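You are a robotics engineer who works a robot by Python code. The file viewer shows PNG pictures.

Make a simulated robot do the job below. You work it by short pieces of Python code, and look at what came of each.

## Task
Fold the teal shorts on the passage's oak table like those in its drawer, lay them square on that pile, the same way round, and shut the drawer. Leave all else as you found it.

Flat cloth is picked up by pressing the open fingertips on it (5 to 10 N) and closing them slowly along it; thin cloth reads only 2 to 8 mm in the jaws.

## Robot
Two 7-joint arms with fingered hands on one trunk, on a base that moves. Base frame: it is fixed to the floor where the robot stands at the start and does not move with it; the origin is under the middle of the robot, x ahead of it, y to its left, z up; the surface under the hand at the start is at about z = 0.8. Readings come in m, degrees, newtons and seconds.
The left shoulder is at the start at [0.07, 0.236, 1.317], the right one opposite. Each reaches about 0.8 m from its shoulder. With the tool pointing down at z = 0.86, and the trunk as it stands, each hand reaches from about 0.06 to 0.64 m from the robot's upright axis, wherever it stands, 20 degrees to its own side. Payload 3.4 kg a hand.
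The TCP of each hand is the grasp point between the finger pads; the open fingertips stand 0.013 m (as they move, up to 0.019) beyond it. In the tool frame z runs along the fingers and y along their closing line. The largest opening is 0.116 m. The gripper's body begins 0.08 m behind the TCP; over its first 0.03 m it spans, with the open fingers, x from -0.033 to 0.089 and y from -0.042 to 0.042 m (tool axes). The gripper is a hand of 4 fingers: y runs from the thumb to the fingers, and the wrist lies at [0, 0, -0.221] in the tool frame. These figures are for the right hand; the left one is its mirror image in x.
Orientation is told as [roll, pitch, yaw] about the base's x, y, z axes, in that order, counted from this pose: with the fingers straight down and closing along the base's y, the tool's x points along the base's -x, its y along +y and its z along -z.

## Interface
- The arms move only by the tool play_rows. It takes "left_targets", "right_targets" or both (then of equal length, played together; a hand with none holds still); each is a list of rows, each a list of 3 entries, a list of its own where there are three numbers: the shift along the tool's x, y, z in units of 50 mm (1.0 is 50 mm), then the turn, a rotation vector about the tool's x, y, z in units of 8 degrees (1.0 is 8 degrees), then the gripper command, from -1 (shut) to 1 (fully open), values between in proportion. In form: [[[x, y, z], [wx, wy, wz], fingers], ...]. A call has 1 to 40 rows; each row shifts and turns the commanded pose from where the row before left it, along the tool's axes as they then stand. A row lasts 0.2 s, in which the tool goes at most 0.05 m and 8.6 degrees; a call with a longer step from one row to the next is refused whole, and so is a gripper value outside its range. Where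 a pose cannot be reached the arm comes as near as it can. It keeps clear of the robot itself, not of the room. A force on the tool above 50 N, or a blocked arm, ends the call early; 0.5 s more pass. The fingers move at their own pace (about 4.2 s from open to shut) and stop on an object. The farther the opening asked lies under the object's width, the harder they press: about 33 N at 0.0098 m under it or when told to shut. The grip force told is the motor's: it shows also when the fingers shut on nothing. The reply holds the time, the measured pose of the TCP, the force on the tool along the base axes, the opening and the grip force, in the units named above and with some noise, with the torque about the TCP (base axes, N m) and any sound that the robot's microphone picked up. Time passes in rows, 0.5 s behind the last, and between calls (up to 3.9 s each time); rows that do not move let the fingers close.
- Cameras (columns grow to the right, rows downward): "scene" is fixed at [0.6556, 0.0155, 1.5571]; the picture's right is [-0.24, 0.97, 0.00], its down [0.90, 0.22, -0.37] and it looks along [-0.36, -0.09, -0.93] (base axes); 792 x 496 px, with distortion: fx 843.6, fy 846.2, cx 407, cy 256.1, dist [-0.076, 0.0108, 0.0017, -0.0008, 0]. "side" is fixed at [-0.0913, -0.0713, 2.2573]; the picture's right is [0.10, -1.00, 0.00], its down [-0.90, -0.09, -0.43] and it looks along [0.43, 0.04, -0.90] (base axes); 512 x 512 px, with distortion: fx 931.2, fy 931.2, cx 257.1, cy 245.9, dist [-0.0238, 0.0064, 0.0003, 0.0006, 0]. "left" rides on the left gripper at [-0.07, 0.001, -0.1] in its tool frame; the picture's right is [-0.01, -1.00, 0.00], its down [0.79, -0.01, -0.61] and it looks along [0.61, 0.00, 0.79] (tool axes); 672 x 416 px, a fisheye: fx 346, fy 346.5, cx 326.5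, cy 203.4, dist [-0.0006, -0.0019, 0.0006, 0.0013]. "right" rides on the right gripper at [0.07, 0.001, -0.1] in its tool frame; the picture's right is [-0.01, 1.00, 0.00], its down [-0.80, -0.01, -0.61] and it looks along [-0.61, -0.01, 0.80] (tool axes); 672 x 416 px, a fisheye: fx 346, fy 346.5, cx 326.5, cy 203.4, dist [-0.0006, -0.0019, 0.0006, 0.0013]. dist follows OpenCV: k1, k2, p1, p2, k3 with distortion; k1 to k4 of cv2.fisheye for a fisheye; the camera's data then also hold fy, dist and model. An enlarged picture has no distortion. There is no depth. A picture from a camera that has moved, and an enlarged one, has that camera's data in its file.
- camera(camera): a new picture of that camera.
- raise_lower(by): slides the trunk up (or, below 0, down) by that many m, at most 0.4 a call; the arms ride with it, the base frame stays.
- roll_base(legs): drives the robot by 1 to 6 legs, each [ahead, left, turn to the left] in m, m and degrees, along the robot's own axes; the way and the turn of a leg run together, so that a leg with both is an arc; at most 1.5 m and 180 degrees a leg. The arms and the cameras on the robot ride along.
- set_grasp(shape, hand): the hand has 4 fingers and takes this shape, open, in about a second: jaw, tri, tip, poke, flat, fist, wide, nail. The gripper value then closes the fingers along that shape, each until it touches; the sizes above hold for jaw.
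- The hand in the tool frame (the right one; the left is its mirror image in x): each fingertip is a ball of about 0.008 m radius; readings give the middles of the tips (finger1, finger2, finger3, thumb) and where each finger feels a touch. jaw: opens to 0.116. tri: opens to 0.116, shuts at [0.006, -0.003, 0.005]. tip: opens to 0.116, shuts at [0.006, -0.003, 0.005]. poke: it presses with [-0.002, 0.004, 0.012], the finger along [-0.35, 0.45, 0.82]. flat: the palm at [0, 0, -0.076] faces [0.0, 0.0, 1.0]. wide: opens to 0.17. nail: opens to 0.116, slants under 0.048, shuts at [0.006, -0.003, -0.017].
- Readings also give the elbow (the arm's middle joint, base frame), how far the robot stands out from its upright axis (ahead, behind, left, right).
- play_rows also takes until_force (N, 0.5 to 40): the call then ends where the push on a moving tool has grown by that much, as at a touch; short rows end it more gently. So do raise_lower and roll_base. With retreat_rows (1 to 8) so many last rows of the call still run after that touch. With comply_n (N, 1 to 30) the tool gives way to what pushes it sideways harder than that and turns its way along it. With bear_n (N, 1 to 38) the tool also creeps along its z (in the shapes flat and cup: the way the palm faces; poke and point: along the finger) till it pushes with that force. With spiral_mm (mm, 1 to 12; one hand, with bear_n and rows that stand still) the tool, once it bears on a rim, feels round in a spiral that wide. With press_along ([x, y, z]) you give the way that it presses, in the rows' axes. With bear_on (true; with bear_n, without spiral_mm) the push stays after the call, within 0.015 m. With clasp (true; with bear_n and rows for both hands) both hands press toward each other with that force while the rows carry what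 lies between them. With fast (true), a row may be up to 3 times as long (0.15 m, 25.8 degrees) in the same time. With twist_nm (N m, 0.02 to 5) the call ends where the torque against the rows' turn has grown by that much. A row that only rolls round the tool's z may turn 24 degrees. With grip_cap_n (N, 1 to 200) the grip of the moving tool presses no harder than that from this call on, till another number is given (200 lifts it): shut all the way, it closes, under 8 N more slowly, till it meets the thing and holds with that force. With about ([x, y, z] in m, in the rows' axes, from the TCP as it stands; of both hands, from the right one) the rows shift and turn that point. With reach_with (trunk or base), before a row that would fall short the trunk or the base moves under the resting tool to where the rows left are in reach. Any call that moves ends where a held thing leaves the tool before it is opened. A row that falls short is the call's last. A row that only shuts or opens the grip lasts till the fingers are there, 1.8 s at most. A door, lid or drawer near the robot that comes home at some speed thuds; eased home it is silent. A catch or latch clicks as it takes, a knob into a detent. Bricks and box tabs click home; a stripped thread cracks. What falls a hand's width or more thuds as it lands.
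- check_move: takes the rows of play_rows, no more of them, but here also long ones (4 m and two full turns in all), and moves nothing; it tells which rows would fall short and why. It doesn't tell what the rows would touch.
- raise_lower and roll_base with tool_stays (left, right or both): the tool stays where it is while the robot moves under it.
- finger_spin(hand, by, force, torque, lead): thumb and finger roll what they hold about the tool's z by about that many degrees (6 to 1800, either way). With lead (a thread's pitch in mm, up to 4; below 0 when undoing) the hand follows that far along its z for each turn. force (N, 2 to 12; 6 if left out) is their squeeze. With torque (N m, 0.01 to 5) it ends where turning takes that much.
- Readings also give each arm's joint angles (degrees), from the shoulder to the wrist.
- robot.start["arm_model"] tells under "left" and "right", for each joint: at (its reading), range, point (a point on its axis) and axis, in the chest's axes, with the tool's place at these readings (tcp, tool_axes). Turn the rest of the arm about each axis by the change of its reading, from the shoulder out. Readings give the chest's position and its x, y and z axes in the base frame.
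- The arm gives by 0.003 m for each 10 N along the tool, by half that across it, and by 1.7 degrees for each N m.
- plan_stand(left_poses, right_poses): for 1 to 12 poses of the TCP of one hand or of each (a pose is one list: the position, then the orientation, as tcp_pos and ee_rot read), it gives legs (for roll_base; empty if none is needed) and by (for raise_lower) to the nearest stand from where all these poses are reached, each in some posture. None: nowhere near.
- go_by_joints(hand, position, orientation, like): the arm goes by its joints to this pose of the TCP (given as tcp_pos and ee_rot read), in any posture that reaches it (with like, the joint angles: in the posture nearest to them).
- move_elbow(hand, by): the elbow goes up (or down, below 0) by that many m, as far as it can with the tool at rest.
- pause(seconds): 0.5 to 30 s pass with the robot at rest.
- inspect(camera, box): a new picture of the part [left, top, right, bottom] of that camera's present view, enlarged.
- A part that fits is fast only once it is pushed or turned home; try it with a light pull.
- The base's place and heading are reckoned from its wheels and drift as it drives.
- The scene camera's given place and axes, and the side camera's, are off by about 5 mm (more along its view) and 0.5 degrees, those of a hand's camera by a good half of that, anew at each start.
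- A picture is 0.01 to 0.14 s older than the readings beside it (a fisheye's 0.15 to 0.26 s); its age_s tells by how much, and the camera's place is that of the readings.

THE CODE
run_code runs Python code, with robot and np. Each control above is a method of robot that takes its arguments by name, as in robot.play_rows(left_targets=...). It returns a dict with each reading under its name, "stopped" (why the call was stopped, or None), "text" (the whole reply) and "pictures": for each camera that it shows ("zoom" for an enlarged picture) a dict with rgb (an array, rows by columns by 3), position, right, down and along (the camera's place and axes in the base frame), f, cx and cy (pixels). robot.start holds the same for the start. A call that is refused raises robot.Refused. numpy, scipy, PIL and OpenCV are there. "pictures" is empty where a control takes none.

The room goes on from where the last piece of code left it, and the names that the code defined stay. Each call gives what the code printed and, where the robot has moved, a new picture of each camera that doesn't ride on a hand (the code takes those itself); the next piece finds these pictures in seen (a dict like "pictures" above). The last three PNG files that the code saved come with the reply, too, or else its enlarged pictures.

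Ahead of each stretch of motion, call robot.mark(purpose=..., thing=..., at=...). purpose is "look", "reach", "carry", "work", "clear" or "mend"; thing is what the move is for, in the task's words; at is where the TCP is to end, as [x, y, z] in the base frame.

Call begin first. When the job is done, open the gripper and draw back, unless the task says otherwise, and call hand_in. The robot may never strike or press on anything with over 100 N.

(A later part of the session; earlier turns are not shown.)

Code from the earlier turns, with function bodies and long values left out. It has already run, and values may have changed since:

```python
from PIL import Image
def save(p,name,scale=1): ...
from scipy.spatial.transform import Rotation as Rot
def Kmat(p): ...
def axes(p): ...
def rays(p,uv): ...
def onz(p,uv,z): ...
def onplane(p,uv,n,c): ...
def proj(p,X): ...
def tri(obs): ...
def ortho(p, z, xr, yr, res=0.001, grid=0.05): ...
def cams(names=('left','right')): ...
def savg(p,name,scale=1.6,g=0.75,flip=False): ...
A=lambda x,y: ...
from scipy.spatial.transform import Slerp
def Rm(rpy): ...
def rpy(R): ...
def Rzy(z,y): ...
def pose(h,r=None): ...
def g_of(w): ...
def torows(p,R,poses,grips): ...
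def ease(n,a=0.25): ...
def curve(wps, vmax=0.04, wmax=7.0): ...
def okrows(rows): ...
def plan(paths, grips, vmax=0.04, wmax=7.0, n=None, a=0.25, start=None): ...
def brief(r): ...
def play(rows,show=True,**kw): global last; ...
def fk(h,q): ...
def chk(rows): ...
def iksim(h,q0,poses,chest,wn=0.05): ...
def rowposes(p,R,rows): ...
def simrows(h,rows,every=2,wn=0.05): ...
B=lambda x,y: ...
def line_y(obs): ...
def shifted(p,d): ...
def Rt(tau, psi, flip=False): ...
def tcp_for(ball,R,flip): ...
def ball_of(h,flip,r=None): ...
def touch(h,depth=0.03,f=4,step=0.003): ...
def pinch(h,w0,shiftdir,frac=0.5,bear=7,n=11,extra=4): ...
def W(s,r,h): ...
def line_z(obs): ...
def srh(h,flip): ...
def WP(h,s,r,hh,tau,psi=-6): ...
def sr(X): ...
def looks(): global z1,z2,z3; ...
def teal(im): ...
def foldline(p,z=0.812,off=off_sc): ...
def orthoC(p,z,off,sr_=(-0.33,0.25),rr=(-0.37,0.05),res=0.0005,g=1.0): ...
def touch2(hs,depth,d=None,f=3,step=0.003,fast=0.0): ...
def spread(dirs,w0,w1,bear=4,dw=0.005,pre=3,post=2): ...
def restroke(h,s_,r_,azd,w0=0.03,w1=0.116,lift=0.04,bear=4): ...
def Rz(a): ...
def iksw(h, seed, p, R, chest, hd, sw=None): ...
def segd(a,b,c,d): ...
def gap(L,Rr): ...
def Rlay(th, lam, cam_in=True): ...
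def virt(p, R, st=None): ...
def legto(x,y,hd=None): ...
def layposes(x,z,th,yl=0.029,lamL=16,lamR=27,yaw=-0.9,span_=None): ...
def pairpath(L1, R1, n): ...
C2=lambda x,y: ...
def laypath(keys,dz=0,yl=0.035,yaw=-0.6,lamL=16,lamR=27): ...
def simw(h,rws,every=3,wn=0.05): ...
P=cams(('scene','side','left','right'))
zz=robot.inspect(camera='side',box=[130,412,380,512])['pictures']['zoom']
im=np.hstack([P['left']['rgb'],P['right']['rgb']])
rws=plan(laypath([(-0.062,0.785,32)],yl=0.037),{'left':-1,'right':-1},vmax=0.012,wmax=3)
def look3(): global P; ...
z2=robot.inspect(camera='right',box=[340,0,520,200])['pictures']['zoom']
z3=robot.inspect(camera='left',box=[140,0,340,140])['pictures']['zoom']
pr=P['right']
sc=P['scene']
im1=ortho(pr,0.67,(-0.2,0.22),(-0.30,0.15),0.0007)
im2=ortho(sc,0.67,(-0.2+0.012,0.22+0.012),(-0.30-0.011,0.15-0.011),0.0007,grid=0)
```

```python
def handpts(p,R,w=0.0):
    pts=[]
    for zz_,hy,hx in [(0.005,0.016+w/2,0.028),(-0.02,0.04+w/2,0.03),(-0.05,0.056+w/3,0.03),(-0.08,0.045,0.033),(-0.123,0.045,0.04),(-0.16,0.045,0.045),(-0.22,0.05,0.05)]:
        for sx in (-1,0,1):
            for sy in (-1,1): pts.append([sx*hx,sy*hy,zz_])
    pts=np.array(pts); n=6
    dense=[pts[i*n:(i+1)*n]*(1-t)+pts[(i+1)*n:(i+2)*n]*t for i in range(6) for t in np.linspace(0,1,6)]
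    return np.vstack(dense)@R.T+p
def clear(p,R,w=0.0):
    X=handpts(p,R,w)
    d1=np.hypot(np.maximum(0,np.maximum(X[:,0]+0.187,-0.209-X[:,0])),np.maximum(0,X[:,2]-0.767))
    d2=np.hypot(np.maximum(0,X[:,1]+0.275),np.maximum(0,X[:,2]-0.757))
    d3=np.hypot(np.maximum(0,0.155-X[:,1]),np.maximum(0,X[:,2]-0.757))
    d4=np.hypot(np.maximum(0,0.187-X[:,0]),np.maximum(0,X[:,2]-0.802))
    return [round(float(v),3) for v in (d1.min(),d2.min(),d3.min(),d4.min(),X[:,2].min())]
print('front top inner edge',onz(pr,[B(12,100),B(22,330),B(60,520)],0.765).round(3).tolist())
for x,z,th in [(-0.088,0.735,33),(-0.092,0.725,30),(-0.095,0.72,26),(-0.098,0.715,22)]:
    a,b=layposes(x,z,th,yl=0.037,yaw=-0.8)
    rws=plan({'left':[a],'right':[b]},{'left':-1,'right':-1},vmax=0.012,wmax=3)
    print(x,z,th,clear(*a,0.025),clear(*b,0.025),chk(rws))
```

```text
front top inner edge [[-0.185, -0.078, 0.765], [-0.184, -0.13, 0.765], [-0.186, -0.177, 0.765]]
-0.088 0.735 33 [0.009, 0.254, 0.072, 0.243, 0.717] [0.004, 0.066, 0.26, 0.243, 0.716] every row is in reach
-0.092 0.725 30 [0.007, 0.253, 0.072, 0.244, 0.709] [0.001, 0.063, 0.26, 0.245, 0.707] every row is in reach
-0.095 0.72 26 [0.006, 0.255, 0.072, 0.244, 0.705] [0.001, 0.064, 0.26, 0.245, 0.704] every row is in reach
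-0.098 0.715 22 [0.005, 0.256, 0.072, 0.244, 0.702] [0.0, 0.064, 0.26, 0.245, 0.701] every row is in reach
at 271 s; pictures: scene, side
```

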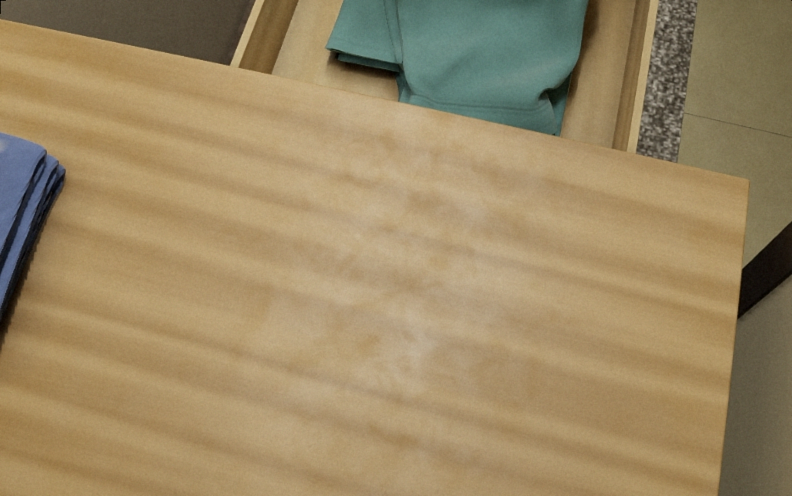

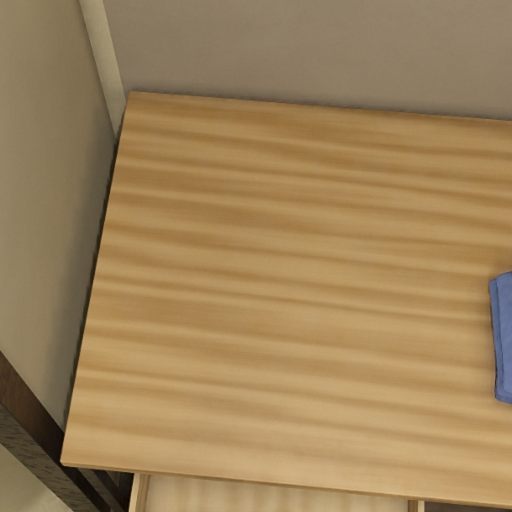

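```python
a,b=layposes(-0.086,0.738,30,yl=0.037,yaw=-0.8)
print(clear(*a,0.025),clear(*b,0.025))
rws=plan(laypath([(-0.078,0.763,31),(-0.086,0.738,30)],yl=0.037,yaw=-0.8),{'left':-1,'right':-1},vmax=0.01,wmax=3)
print(len(rws['left_targets']),chk(rws))
play(rws)
print(ball_of('left',True),ball_of('right',True))
look3()
```

```text
[0.013, 0.258, 0.072, 0.238, 0.722] [0.007, 0.071, 0.26, 0.239, 0.72]
7 every row is in reach
left p [-0.0911, 0.0545, 0.7471] rot [31.3, 13.7, -82.6] F [1.6, -0.4, -0.8] w 0.0132 gf 33.2 elbow [-0.294, 0.273, 1.017] q [26.4, 21.6, -84.1, 95.4, -4.0, -87.4, 82.0]
right p [-0.0954, -0.1327, 0.7497] rot [33.1, 23.2, -76.7] F [-1.7, -0.3, 0.8] w 0.0114 gf 33.2 elbow [-0.388, -0.442, 1.032] q [-8.9, 40.4, -43.1, 108.6, -164.2, 34.3, -132.4]
t 273.3 stopped None base [-0.4665, -0.0453, 3.2] out [0.41, 0.26, 0.37, 0.48] chest [-0.4647, -0.0478, 1.2532]
  > left joints allow a turn about the tool's z of: [300.0, -130.0]
  > right joints allow a turn about the tool's z of: [140.0, -40.0]
[-0.0863  0.0375  0.7384] [-0.0891 -0.1475  0.7384]
at 273 s; pictures: scene, side, a.png, b.png, c.png
```

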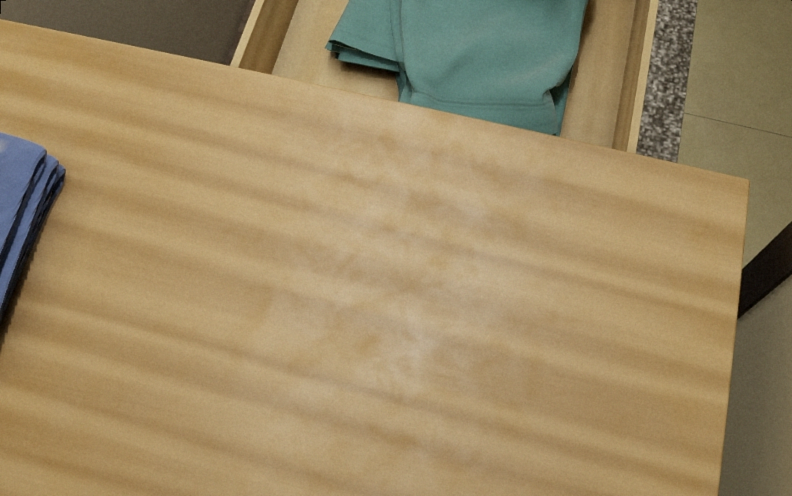

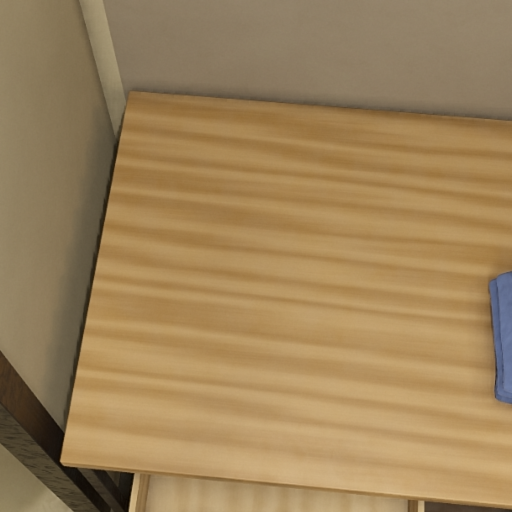

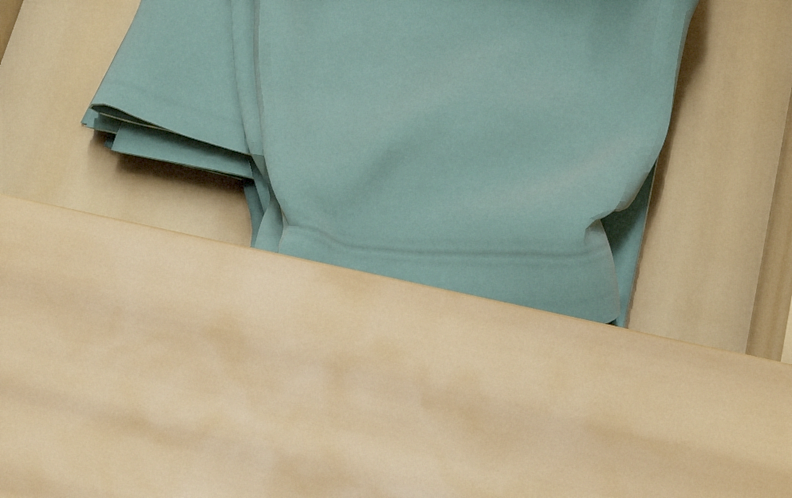

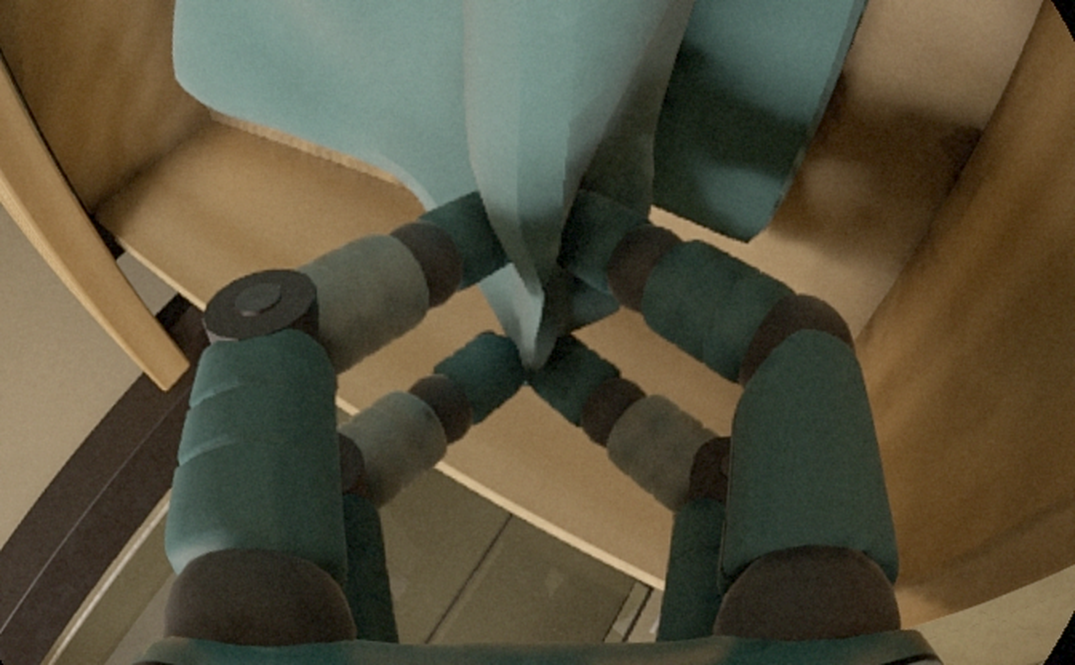

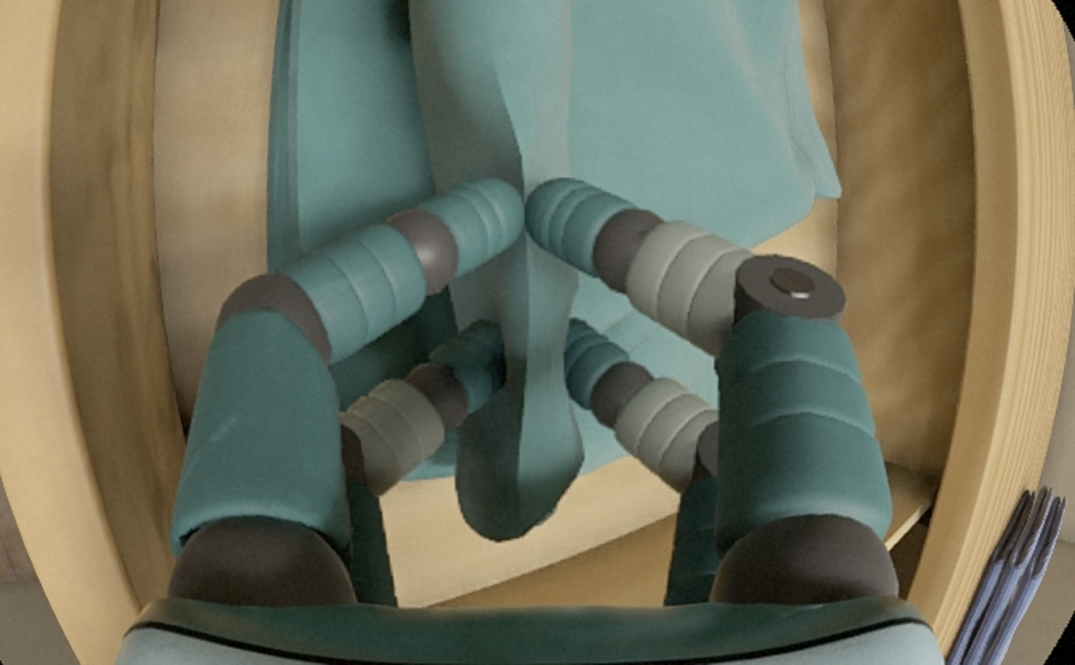

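```python
z2=robot.inspect(camera='scene',box=[490,50,600,145])['pictures']['zoom']; savg(z2,'a.png',1.2,0.6)
z3=robot.inspect(camera='scene',box=[315,10,445,115])['pictures']['zoom']; savg(z3,'b.png',1.2,0.6)
z4=robot.inspect(camera='left',box=[340,0,560,220])['pictures']['zoom']; savg(z4,'c.png',1.2,0.5)
```

```text
at 273 s; pictures: a.png, b.png, c.png
```

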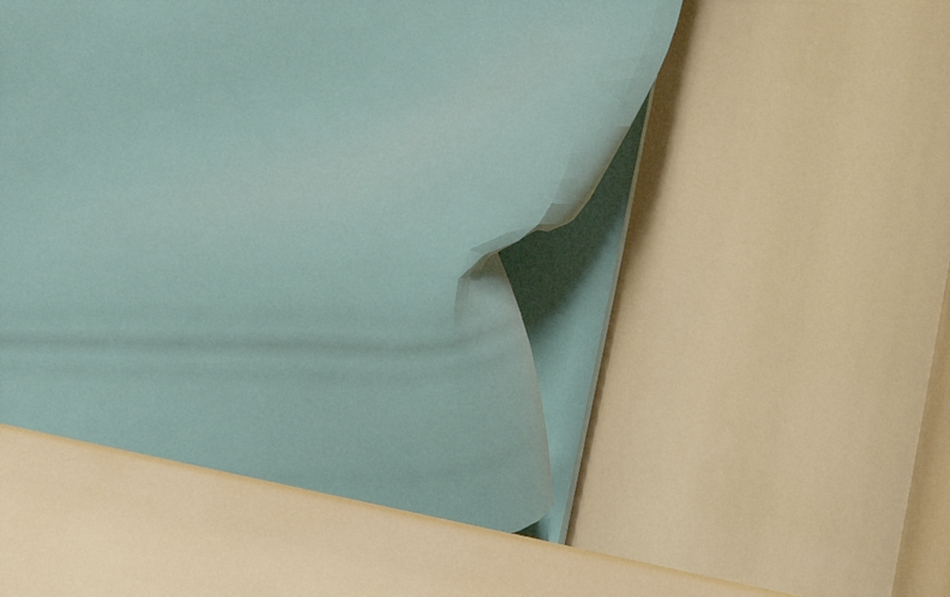

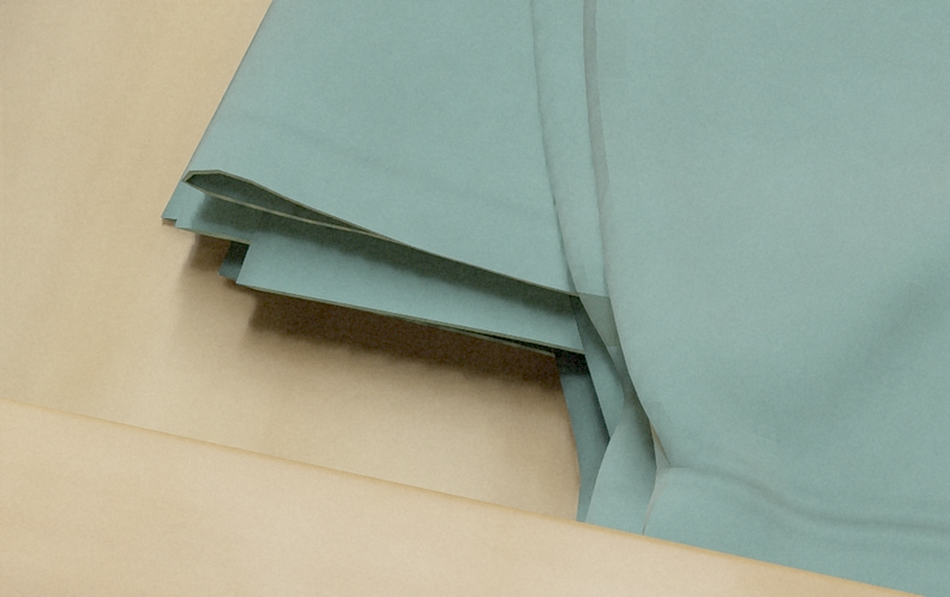

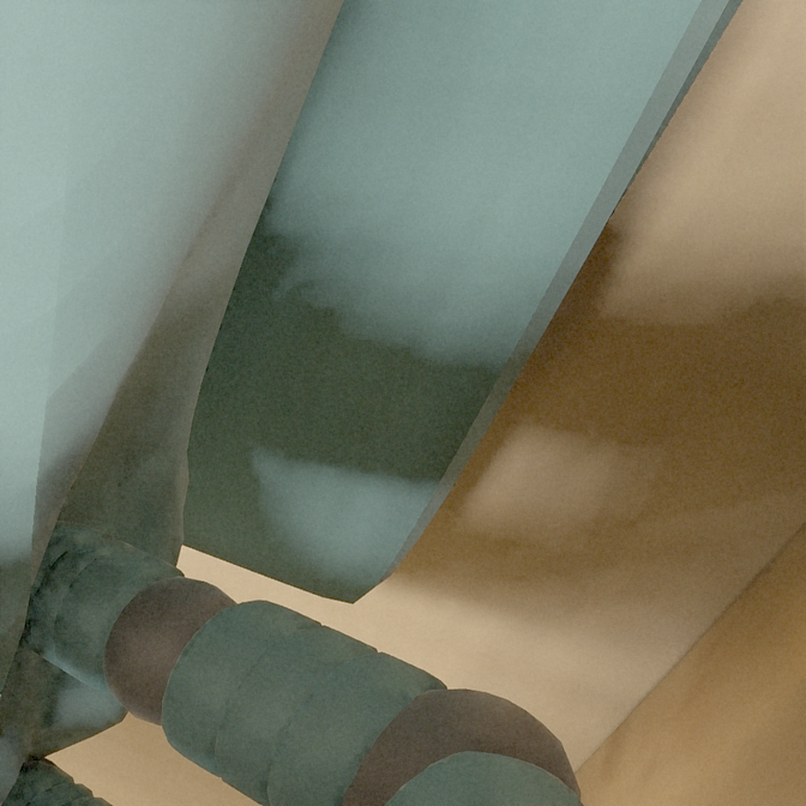

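```python
g=g_of(0.036)
def relrows(h,n=9):
    p,R=pose(h); lam=16 if h=='left' else 27
    d=-(Rz(-0.8)@Rlay(21,lam*0.8))[:,2]
    way=[(p+d*0.045,R),(p+d*0.045+[0.012,0.0 if h=='left' else -0.005,0.085],Rz(-0.8)@Rlay(22,lam))]
    return way
w={h:relrows(h) for h in ('left','right')}
for h in w: print(h,[clear(*x,0.025) for x in w[h]])
mv=plan(w,{'left':g,'right':g},vmax=0.02,wmax=4)
rws={k:[[[0,0,0],[0,0,0],g]]+v for k,v in mv.items()}
print(len(rws['left_targets']),chk(rws))
robot.mark(purpose='clear',thing='teal shorts',at=w['left'][-1][0].round(3).tolist())
play(rws)
look3()
```

```text
left [[0.021, 0.268, 0.084, 0.256, 0.763], [0.104, 0.305, 0.135, 0.258, 0.851]]
right [[0.016, 0.081, 0.277, 0.256, 0.76], [0.098, 0.133, 0.304, 0.257, 0.847]]
9 every row is in reach
left p [-0.0945, 0.0438, 0.873] rot [22.6, 14.9, -84.4] F [0.8, -0.4, -0.5] w 0.0362 gf 0.0 elbow [-0.2649, 0.2731, 1.034] q [32.3, 21.0, -73.5, 114.2, 11.3, -110.6, 71.4]
right p [-0.0979, -0.1542, 0.8735] rot [24.3, 25.2, -80.0] F [-1.5, -0.5, 0.2] w 0.0358 gf 0.1 elbow [-0.361, -0.494, 1.083] q [-4.3, 55.2, -34.8, 132.1, -142.7, 54.9, -128.5]
t 276.4 stopped None base [-0.4665, -0.0453, 3.2] out [0.42, 0.26, 0.37, 0.53] chest [-0.4643, -0.0482, 1.2535]
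  > left joints allow a turn about the tool's z of: [290.0, -140.0]
  > right joints allow a turn about the tool's z of: [190.0, -60.0]
at 276 s; pictures: scene, side, a.png, b.png, c.png
```

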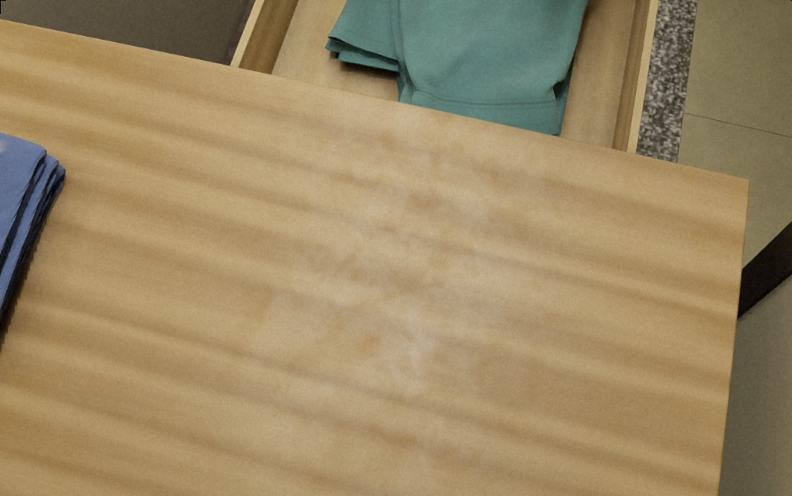

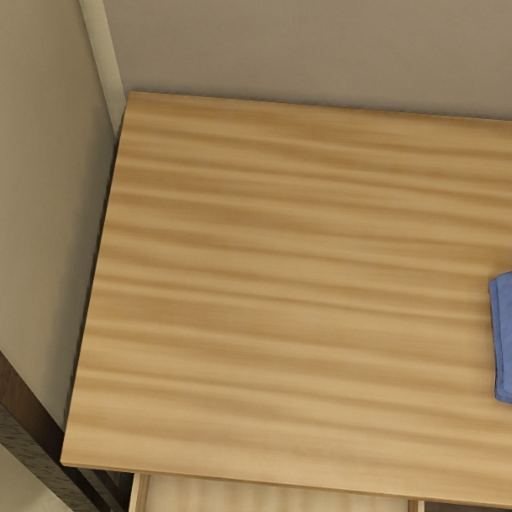

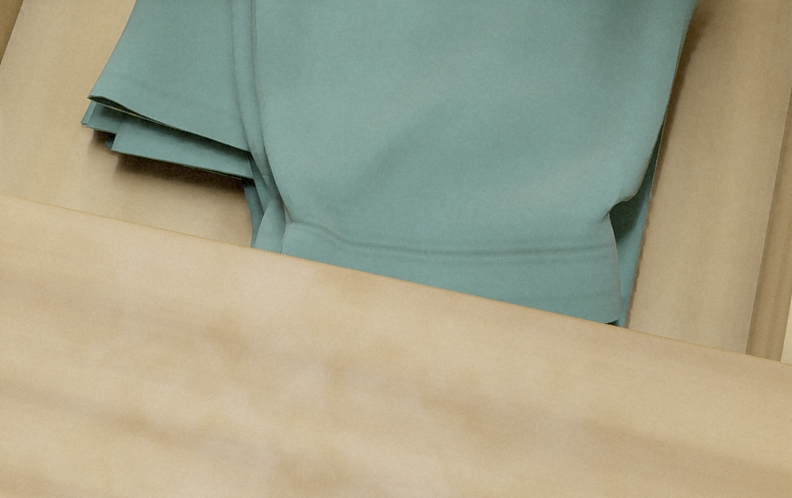

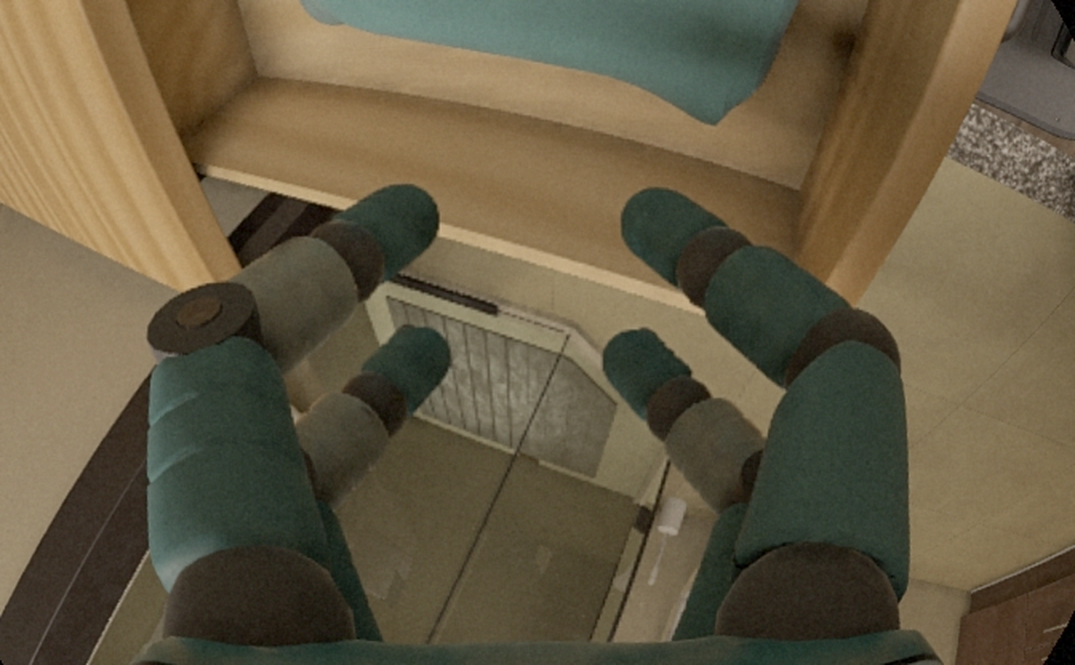

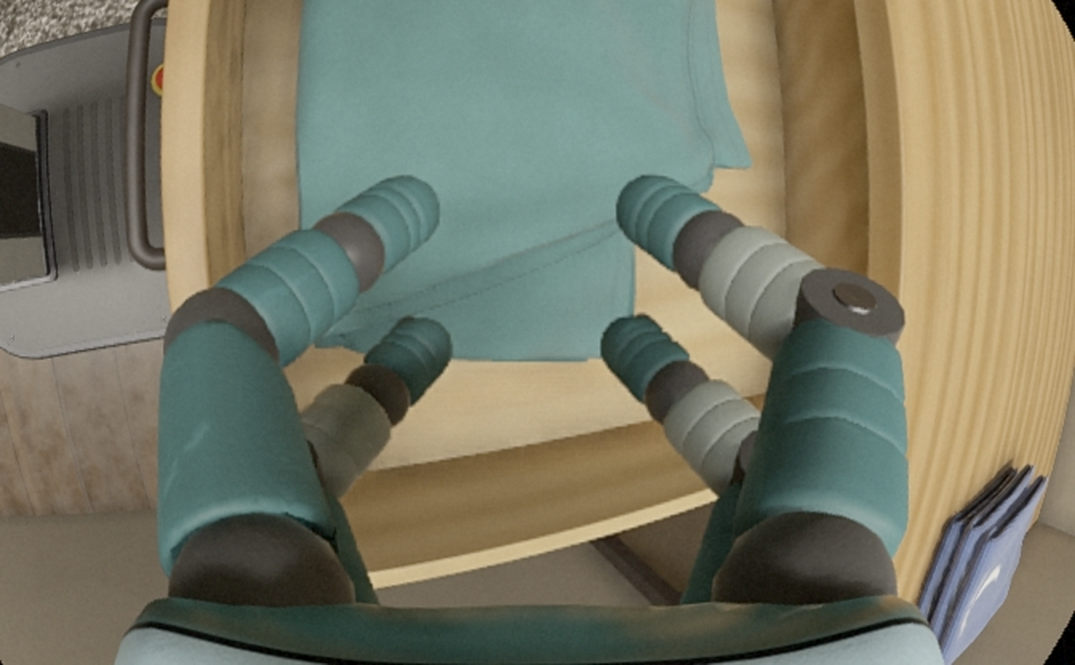

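```python
pr=P['right']; sc=P['scene']; pl=P['left']
z=0.685
im1=ortho(pr,z,(-0.2,0.22),(-0.30,0.15),0.0009); im2=ortho(sc,z,(-0.2+0.012,0.22+0.012),(-0.30-0.011,0.15-0.011),0.0009,grid=0); im3=ortho(pl,z,(-0.2,0.22),(-0.30,0.15),0.0009)
Image.fromarray(np.hstack([im3,im1,im2])).save('c.png')
z2=robot.inspect(camera='right',box=[160,0,500,250])['pictures']['zoom']; savg(z2,'a.png',1.5,0.9)
z3=robot.inspect(camera='left',box=[160,0,520,120])['pictures']['zoom']; savg(z3,'b.png',1.5,0.6)
```

```text
at 276 s; pictures: c.png, a.png, b.png
```

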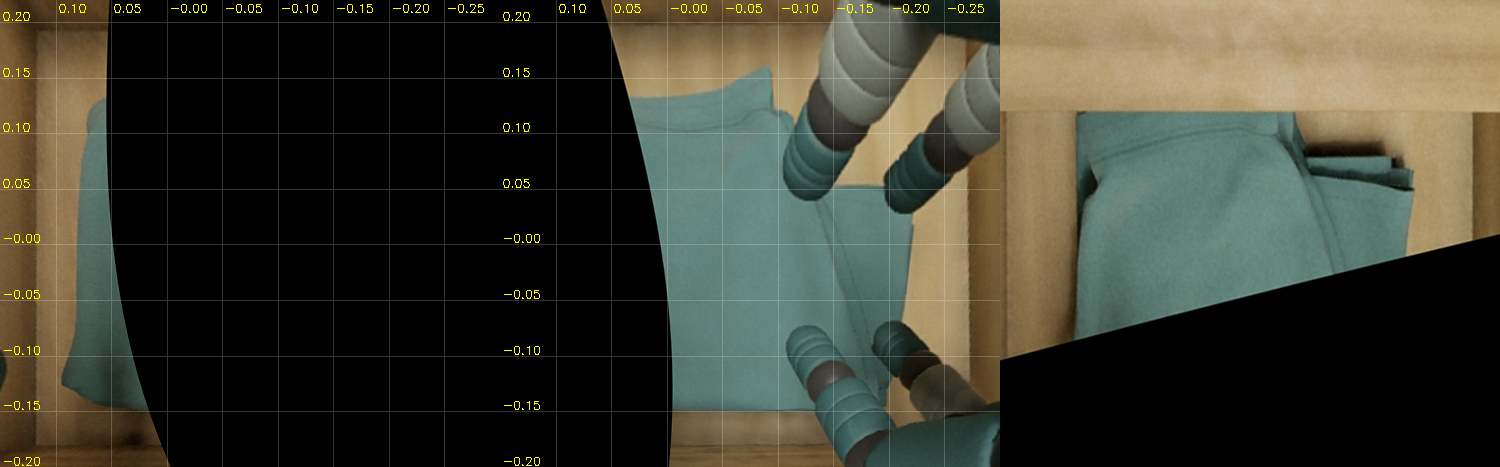

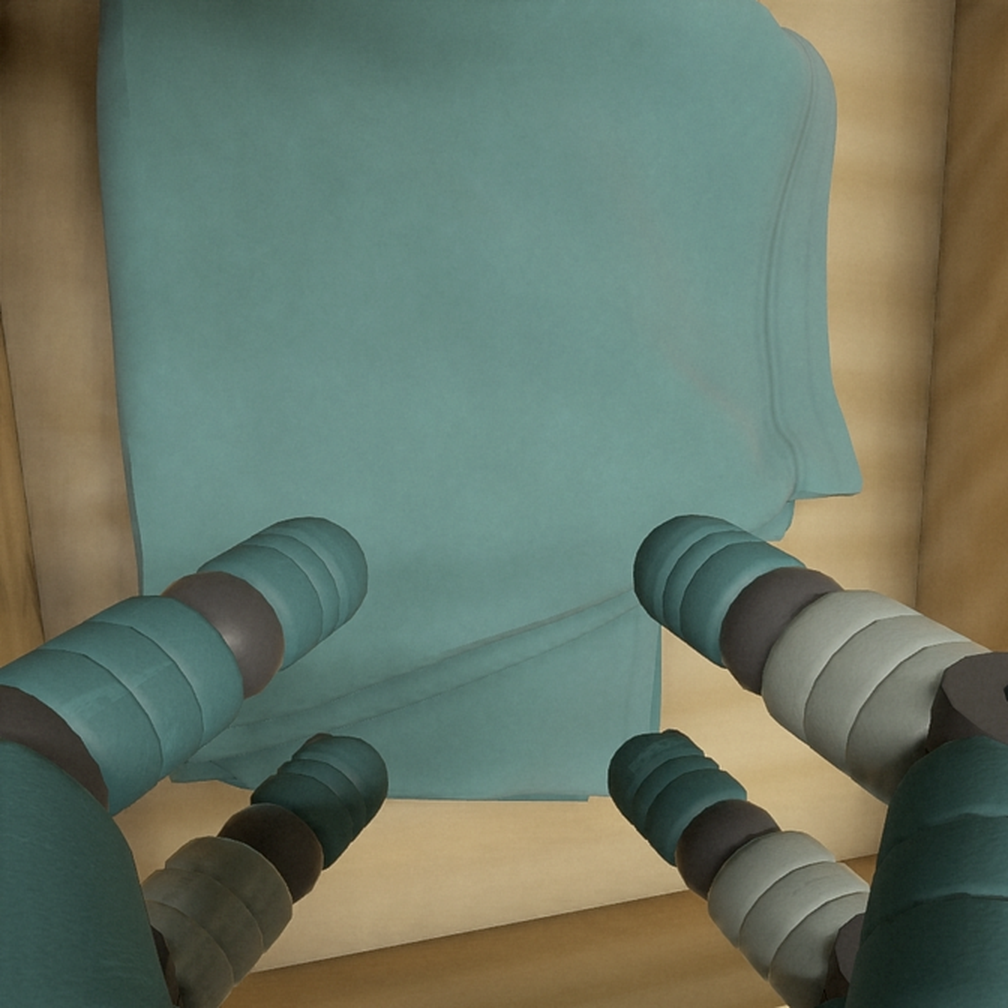

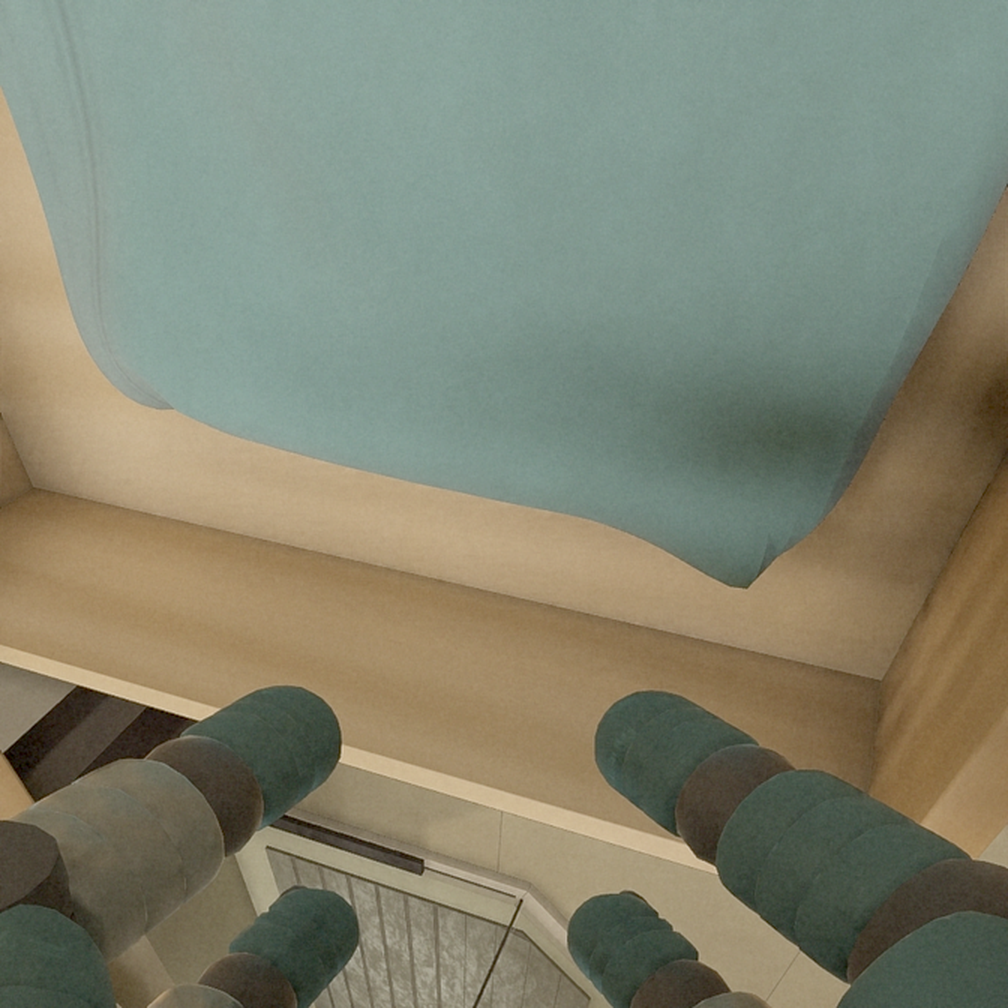

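```python
zs=dict(robot.inspect(camera='scene',box=[290,0,630,160])['pictures']['zoom']); zs['position']=np.array(zs['position'])+[-0.012,0.011,0]
A15=lambda x,y:((x+0.5)/1.5-0.5,(y+0.5)/1.5-0.5)
print(np.array(zs['rgb']).shape,np.array(z2['rgb']).shape)
print('stitch left',tri([(zs,(607,244)),(z2,A15(787,33))]))
print('stitch left (left cam)',tri([(zs,(607,244)),(z3,A15(165,403))]))
print('stitch right',tri([(zs,(290,222)),(z2,A15(797,495))]))
print('stitch kink',tri([(zs,(345,243)),(z2,A15(775,420))]))
print('stitch mid',tri([(zs,(480,251)),(z2,A15(768,240))]))
print('hem corner',tri([(zs,(88,98)),(z2,A15(590,797))]))
print('fold left corner',onz(z3,[A15(745,587)],0.69),onz(z3,[A15(745,587)],0.70))
zz=robot.inspect(camera='side',box=[160,462,360,512])['pictures']['zoom']; savg(zz,'a.png',1.3,0.8)
savg(zs,'b.png',1.6,0.8)
```

```text
(498, 792, 3) (672, 672, 3)
stitch left (array([0.089 , 0.0643, 0.7087]), [0.0002, 0.0002])
stitch left (left cam) (array([0.086 , 0.0632, 0.7032]), [0.0014, 0.0014])
stitch right (array([ 0.1101, -0.0966,  0.7005]), [0.0007, 0.0007])
stitch kink (array([ 0.1076, -0.066 ,  0.6883]), [0.0009, 0.0009])
stitch mid (array([0.0977, 0.0023, 0.6916]), [0.0002, 0.0002])
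hem corner (array([ 0.0339, -0.229 ,  0.6597]), [0.0002, 0.0002])
fold left corner [[-0.126   0.0922  0.69  ]] [[-0.1259  0.0864  0.7   ]]
at 276 s; pictures: a.png, b.png
```

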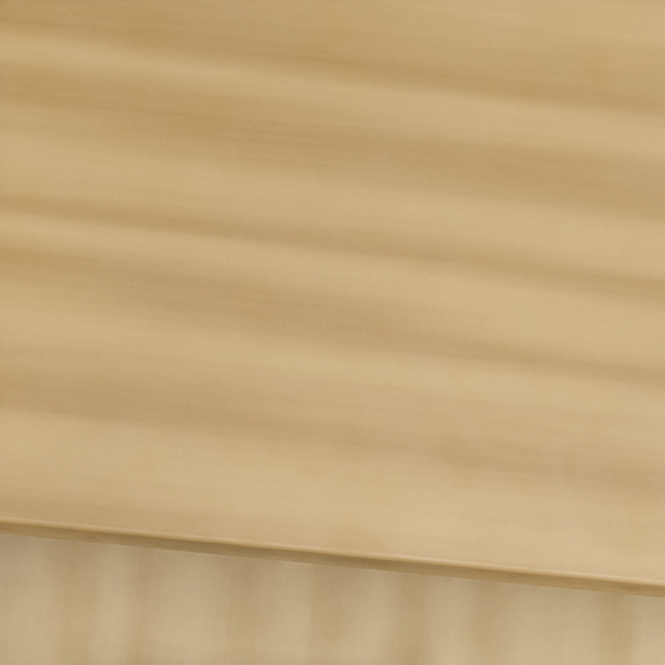

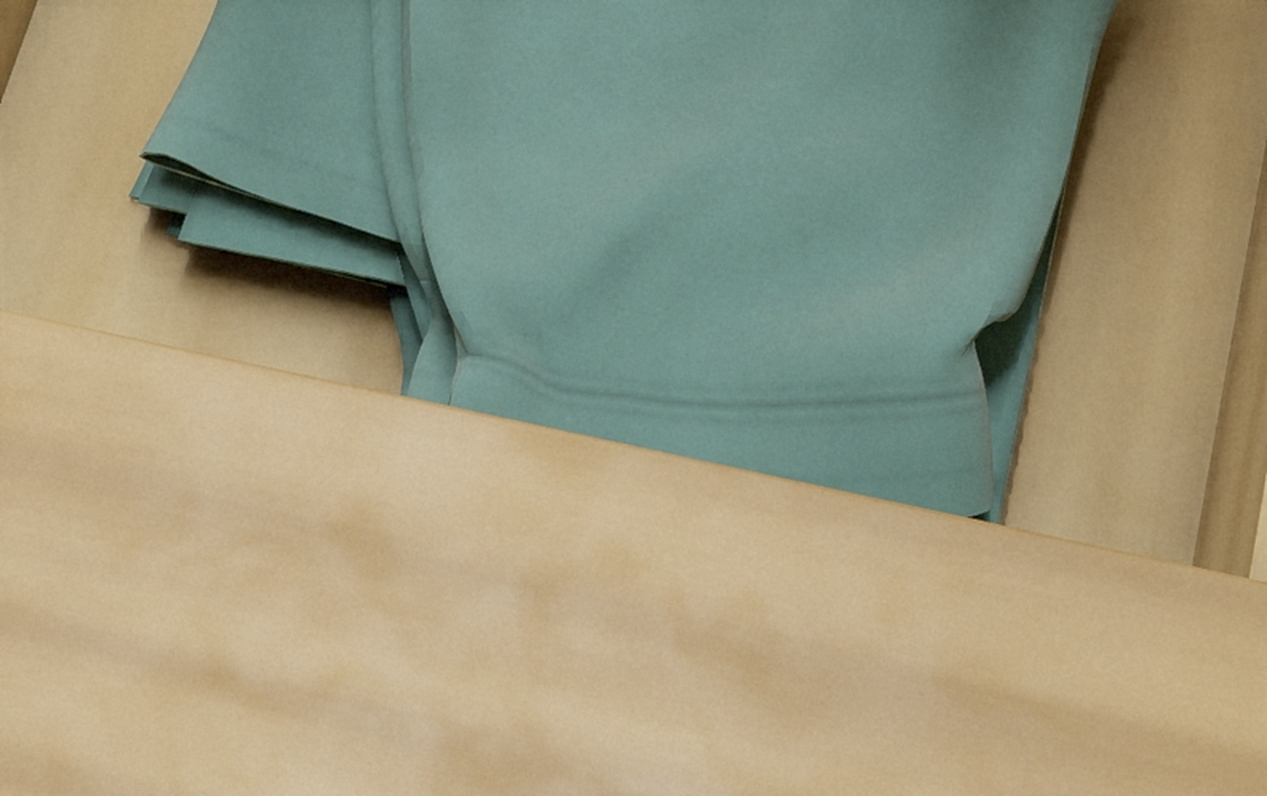

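```python
Rs_=Rlay(12,0)
Lw=[(np.array([0.02,0.048,0.83]),Rlay(16,6)),(np.array([0.082,0.048,0.745]),Rs_)]
print([clear(*x) for x in Lw],clear(np.array([0.105,0.048,0.685]),Rs_))
for th,lam in [(45,0),(45,15),(40,20)]:
  for flipR in (0,1):
    Rh=Rlay(th,lam)@(Rz(180) if flipR else np.eye(3)); z_=Rh[:,2]; bar=np.array([-0.241,-0.068,0.69])
    pR,RR_=pose('right')
    mid=Slerp([0,1],Rot.from_matrix([RR_,Rh]))(0.6).as_matrix()
    Rw=[(np.array([-0.22,-0.12,0.83]),mid),(bar-z_*0.06,Rh),(bar,Rh),(bar+[0.414,0,0],Rh)]
    rws=plan({'right':Rw},{'right':0},vmax=0.045,wmax=8,a=0.05)
    print(th,lam,flipR,len(rws['right_targets']),chk({'right_targets':rws['right_targets'][:40]})[:700])
```

```text
[[0.168, 0.301, 0.103, 0.144, 0.818], [0.204, 0.293, 0.077, 0.061, 0.737]] [0.224, 0.286, 0.073, 0.038, 0.677]
45 0 0 19 right hand would fall short: row 2, 3, 4, 5, 6, 7, 8, 17, 18, 19 (row 2: joint 5 at its end (1 is at the shoulder); short by 0.029 m and 4.0 degrees; the last pose is in reach with the trunk moved by -0.15 m; with reach_with the robot looks for a place from which the rows are in reach)
45 0 1 36 right hand would fall short: row 15, 16, 17, 18, 19, 34, 35, 36 (row 15: joint 1, 5 at its end (1 is at the shoulder); short by 0.011 m and 7.0 degrees; the last pose is in reach with the trunk moved by -0.15 m; with reach_with the robot looks for a place from which the rows are in reach)
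45 15 0 19 right hand would fall short: row 2, 3, 4, 5, 6, 7, 8, 17, 18, 19 (row 2: joint 5 at its end (1 is at the shoulder); short by 0.019 m and 2.0 degrees; the last pose is in reach with the trunk moved by -0.1 m; with reach_with the robot looks for a place from which the rows are in reach)
45 15 1 36 right hand would fall short: row 19, 25, 26, 27, 28, 29, 30, 31, 32, 33, 34, 35, 36 (row 19: joint 1, 5 at its end (1 is at the shoulder); short by 0.012 m and 7.0 degrees; the last pose is in reach with the trunk moved by -0.1 m; with reach_with the robot looks for a place from which the rows are in reach)
40 20 0 19 right hand would fall short: row 3, 4, 5, 6, 7, 8, 18, 19 (row 3: joint 5, 7 at its end (1 is at the shoulder); short by 0.038 m and 4.0 degrees; the last pose is in reach with the trunk moved by -0.1 m; with reach_with the robot looks for a place from which the rows are in reach)
40 20 1 37 right hand would fall short: row 26, 27, 28, 29, 30, 31, 32, 33, 34, 35, 36, 37 (row 26: the arm would meet the robot's body; short by 0.032 m and 0.0 degrees; the last pose is in reach with the trunk moved by -0.1 m; with reach_with the robot looks for a place from which the rows are in reach)
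at 276 s; pictures: scene, side
```

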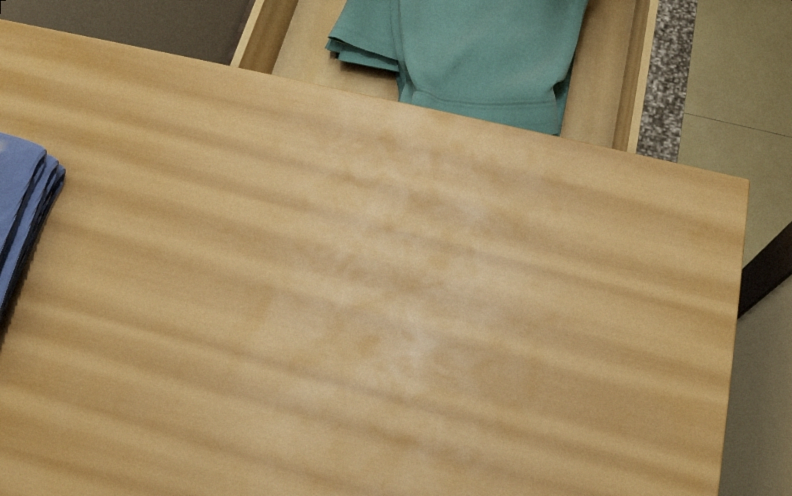

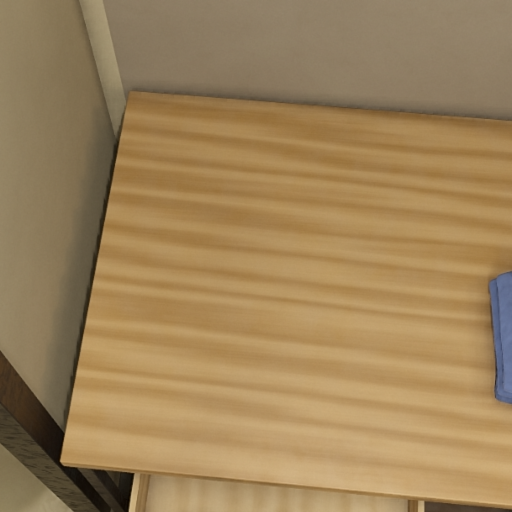

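```python
Rs_=Rlay(25,0)
def sh(w,dz): return [(np.asarray(p,float)+[0,0,dz],R) for p,R in w]
for dz in (0.14,0.17,0.2):
    Lw=sh([((0.10,0.038,0.755),Rs_),((0.085,0.038,0.688),Rs_),((0.112,0.038,0.688),Rs_)],dz)
    rws=plan({'left':Lw},{'left':-0.8},vmax=0.045,wmax=8,a=0.05)
    print(dz,'smooth',chk(rws)[:400])
    for th,lam,yb in [(45,0,-0.045),(45,-10,-0.045),(50,0,-0.045)]:
        Rh=Rlay(th,lam); z_=Rh[:,2]; bar=np.array([-0.241,yb,0.69])
        Lw2=sh([((0.05,0.03,0.80),Rs_),((-0.2,-0.02,0.81),Rlay(35,lam/2)),(bar-z_*0.06,Rh),(bar,Rh),(bar+[0.414,0,0],Rh)],dz)
        rws=plan({'left':Lw2},{'left':0},vmax=0.045,wmax=8,a=0.05)
        print('  ',th,lam,len(rws['left_targets']),chk(rws)[:400])
```

```text
0.14 smooth every row is in reach
   45 0 32 left hand would fall short: row 13, 14, 15, 16, 17, 30, 31, 32 (row 13: the arm would meet the robot's body; short by 0.016 m and 1.0 degrees; another posture of the arm reaches the last pose; with reach_with the robot looks for a place from which the rows are in reach)
   45 -10 32 left hand would fall short: row 13, 14, 15, 16, 17, 31, 32 (row 13: the arm would meet the robot's body; short by 0.014 m and 1.0 degrees; another posture of the arm reaches the last pose; with reach_with the robot looks for a place from which the rows are in reach)
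   50 0 32 left hand would fall short: row 13, 14, 15, 16, 17, 30, 31, 32 (row 13: the arm would meet the robot's body; short by 0.017 m and 1.0 degrees; another posture of the arm reaches the last pose; with reach_with the robot looks for a place from which the rows are in reach)
0.17 smooth every row is in reach
   45 0 33 left hand would fall short: row 14, 15, 16, 17, 18, 32, 33 (row 14: the arm would meet the robot's body; short by 0.025 m and 1.0 degrees; another posture of the arm reaches the last pose; with reach_with the robot looks for a place from which the rows are in reach)
   45 -10 33 left hand would fall short: row 14, 15, 16, 17, 18, 32, 33 (row 14: the arm would meet the robot's body; short by 0.023 m and 1.0 degrees; another posture of the arm reaches the last pose; with reach_with the robot looks for a place from which the rows are in reach)
   50 0 33 left hand would fall short: row 14, 15, 16, 17, 18, 32, 33 (row 14: the arm would meet the robot's body; short by 0.027 m and 1.0 degrees; another posture of the arm reaches the last pose; with reach_with the robot looks for a place from which the rows are in reach)
0.2 smooth every row is in reach
   45 0 34 left hand would fall short: row 14, 15, 16, 17, 18, 19, 33, 34 (row 14: the arm would meet the robot's body; short by 0.003 m and 0.0 degrees; another posture of the arm reaches the last pose; with reach_with the robot looks for a place from which the rows are in reach)
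   45 -10 34 left hand would fall short: row 14, 15, 16, 17, 18, 19, 34 (row 14: joint 4, 6 at its end (1 is at the shoulder); short by 0.013 m and 1.0 degrees; another posture of the arm reaches the last pose; with reach_with the robot looks for a place from which the rows are in reach)
   50 0 34 left hand would fall short: row 14, 15, 16, 17, 18, 19, 33, 34 (row 14: the arm would meet the robot's body; short by 0.005 m and 0.0 degrees; another posture of the arm reaches the last pose; with reach_with the robot looks for a place from which the rows are in reach)
at 276 s; pictures: scene, side
```

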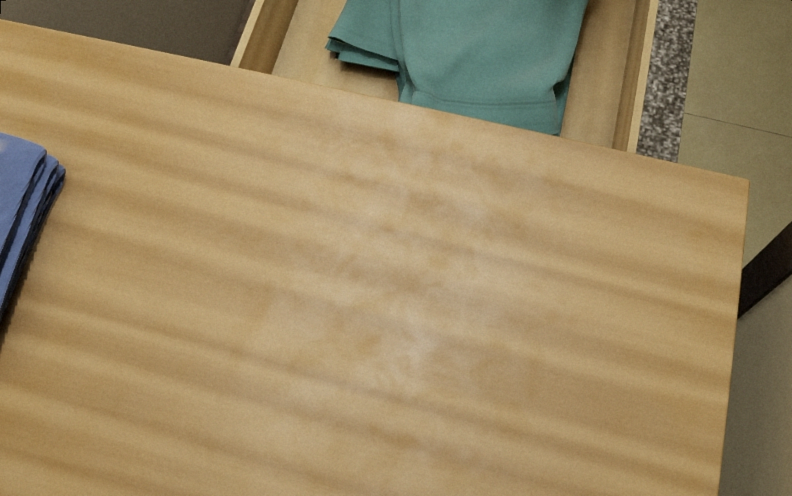

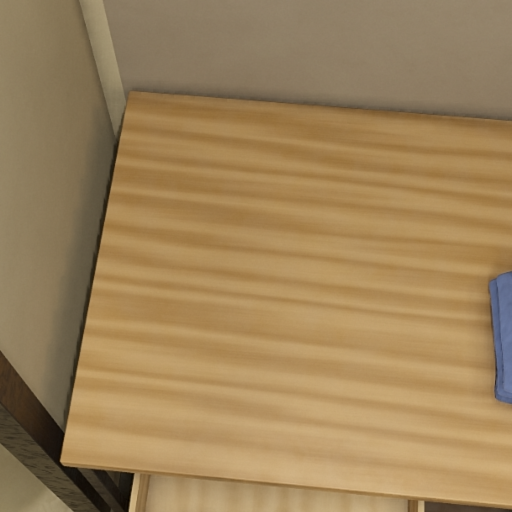

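```python
Rs_=Rlay(27,0)
for dz in (0.09,0.12):
    Lw=sh([((0.10,0.038,0.755),Rs_),((0.085,0.038,0.688),Rs_),((0.115,0.038,0.688),Rs_)],dz)
    rws=plan({'left':Lw},{'left':-0.8},vmax=0.045,wmax=8,a=0.05)
    print(dz,'smooth',chk(rws)[:400])
    for th,lam,yb in [(45,0,0.05),(45,-10,0.05),(45,0,0.09),(40,0,0.07)]:
        Rh=Rlay(th,lam); Re=Rlay(55,lam)
        Lw2=sh([((0.06,0.04,0.79),Rs_),((-0.17,yb,0.805),Rlay(38,lam/2)),((-0.238,yb,0.785),Rh),((-0.236,yb,0.73),Rh),((-0.1,yb,0.73),Rlay(50,lam)),((0.19,yb,0.73),Re)],dz)
        rws=plan({'left':Lw2},{'left':-0.8},vmax=0.045,wmax=8,a=0.05)
        print('  ',th,lam,yb,len(rws['left_targets']),chk(rws)[:300])
```

```text
0.09 smooth every row is in reach
   45 0 0.05 30 left hand would fall short: row 13 (row 13: the arm would meet the robot's body; short by 0.006 m and 0.0 degrees; another posture of the arm reaches the last pose; with reach_with the robot looks for a place from which the rows are in reach)
   45 -10 0.05 30 every row is in reach
   45 0 0.09 30 left hand would fall short: row 13 (row 13: joint 4 at its end (1 is at the shoulder); short by 0.017 m and 1.0 degrees; another posture of the arm reaches the last pose; with reach_with the robot looks for a place from which the rows are in reach)
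   40 0 0.07 30 left hand would fall short: row 13, 14 (row 13: the arm would meet the robot's body; short by 0.006 m and 0.0 degrees; another posture of the arm reaches the last pose; with reach_with the robot looks for a place from which the rows are in reach)
0.12 smooth every row is in reach
   45 0 0.05 30 left hand would fall short: row 13, 14, 15, 30 (row 13: joint 4 at its end (1 is at the shoulder); short by 0.021 m and 1.0 degrees; another posture of the arm reaches the last pose; with reach_with the robot looks for a place from which the rows are in reach)
   45 -10 0.05 30 left hand would fall short: row 12, 13, 14, 30 (row 12: joint 4 at its end (1 is at the shoulder); short by 0.005 m and 0.0 degrees; another posture of the arm reaches the last pose; with reach_with the robot looks for a place from which the rows are in reach)
   45 0 0.09 30 left hand would fall short: row 12, 13, 14, 29, 30 (row 12: joint 4 at its end (1 is at the shoulder); short by 0.019 m and 1.0 degrees; another posture of the arm reaches the last pose; with reach_with the robot looks for a place from which the rows are in reach)
   40 0 0.07 30 left hand would fall short: row 12, 13, 14 (row 12: joint 4 at its end (1 is at the shoulder); short by 0.007 m and 0.0 degrees; another posture of the arm reaches the last pose; with reach_with the robot looks for a place from which the rows are in reach)
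at 276 s; pictures: scene, side
```

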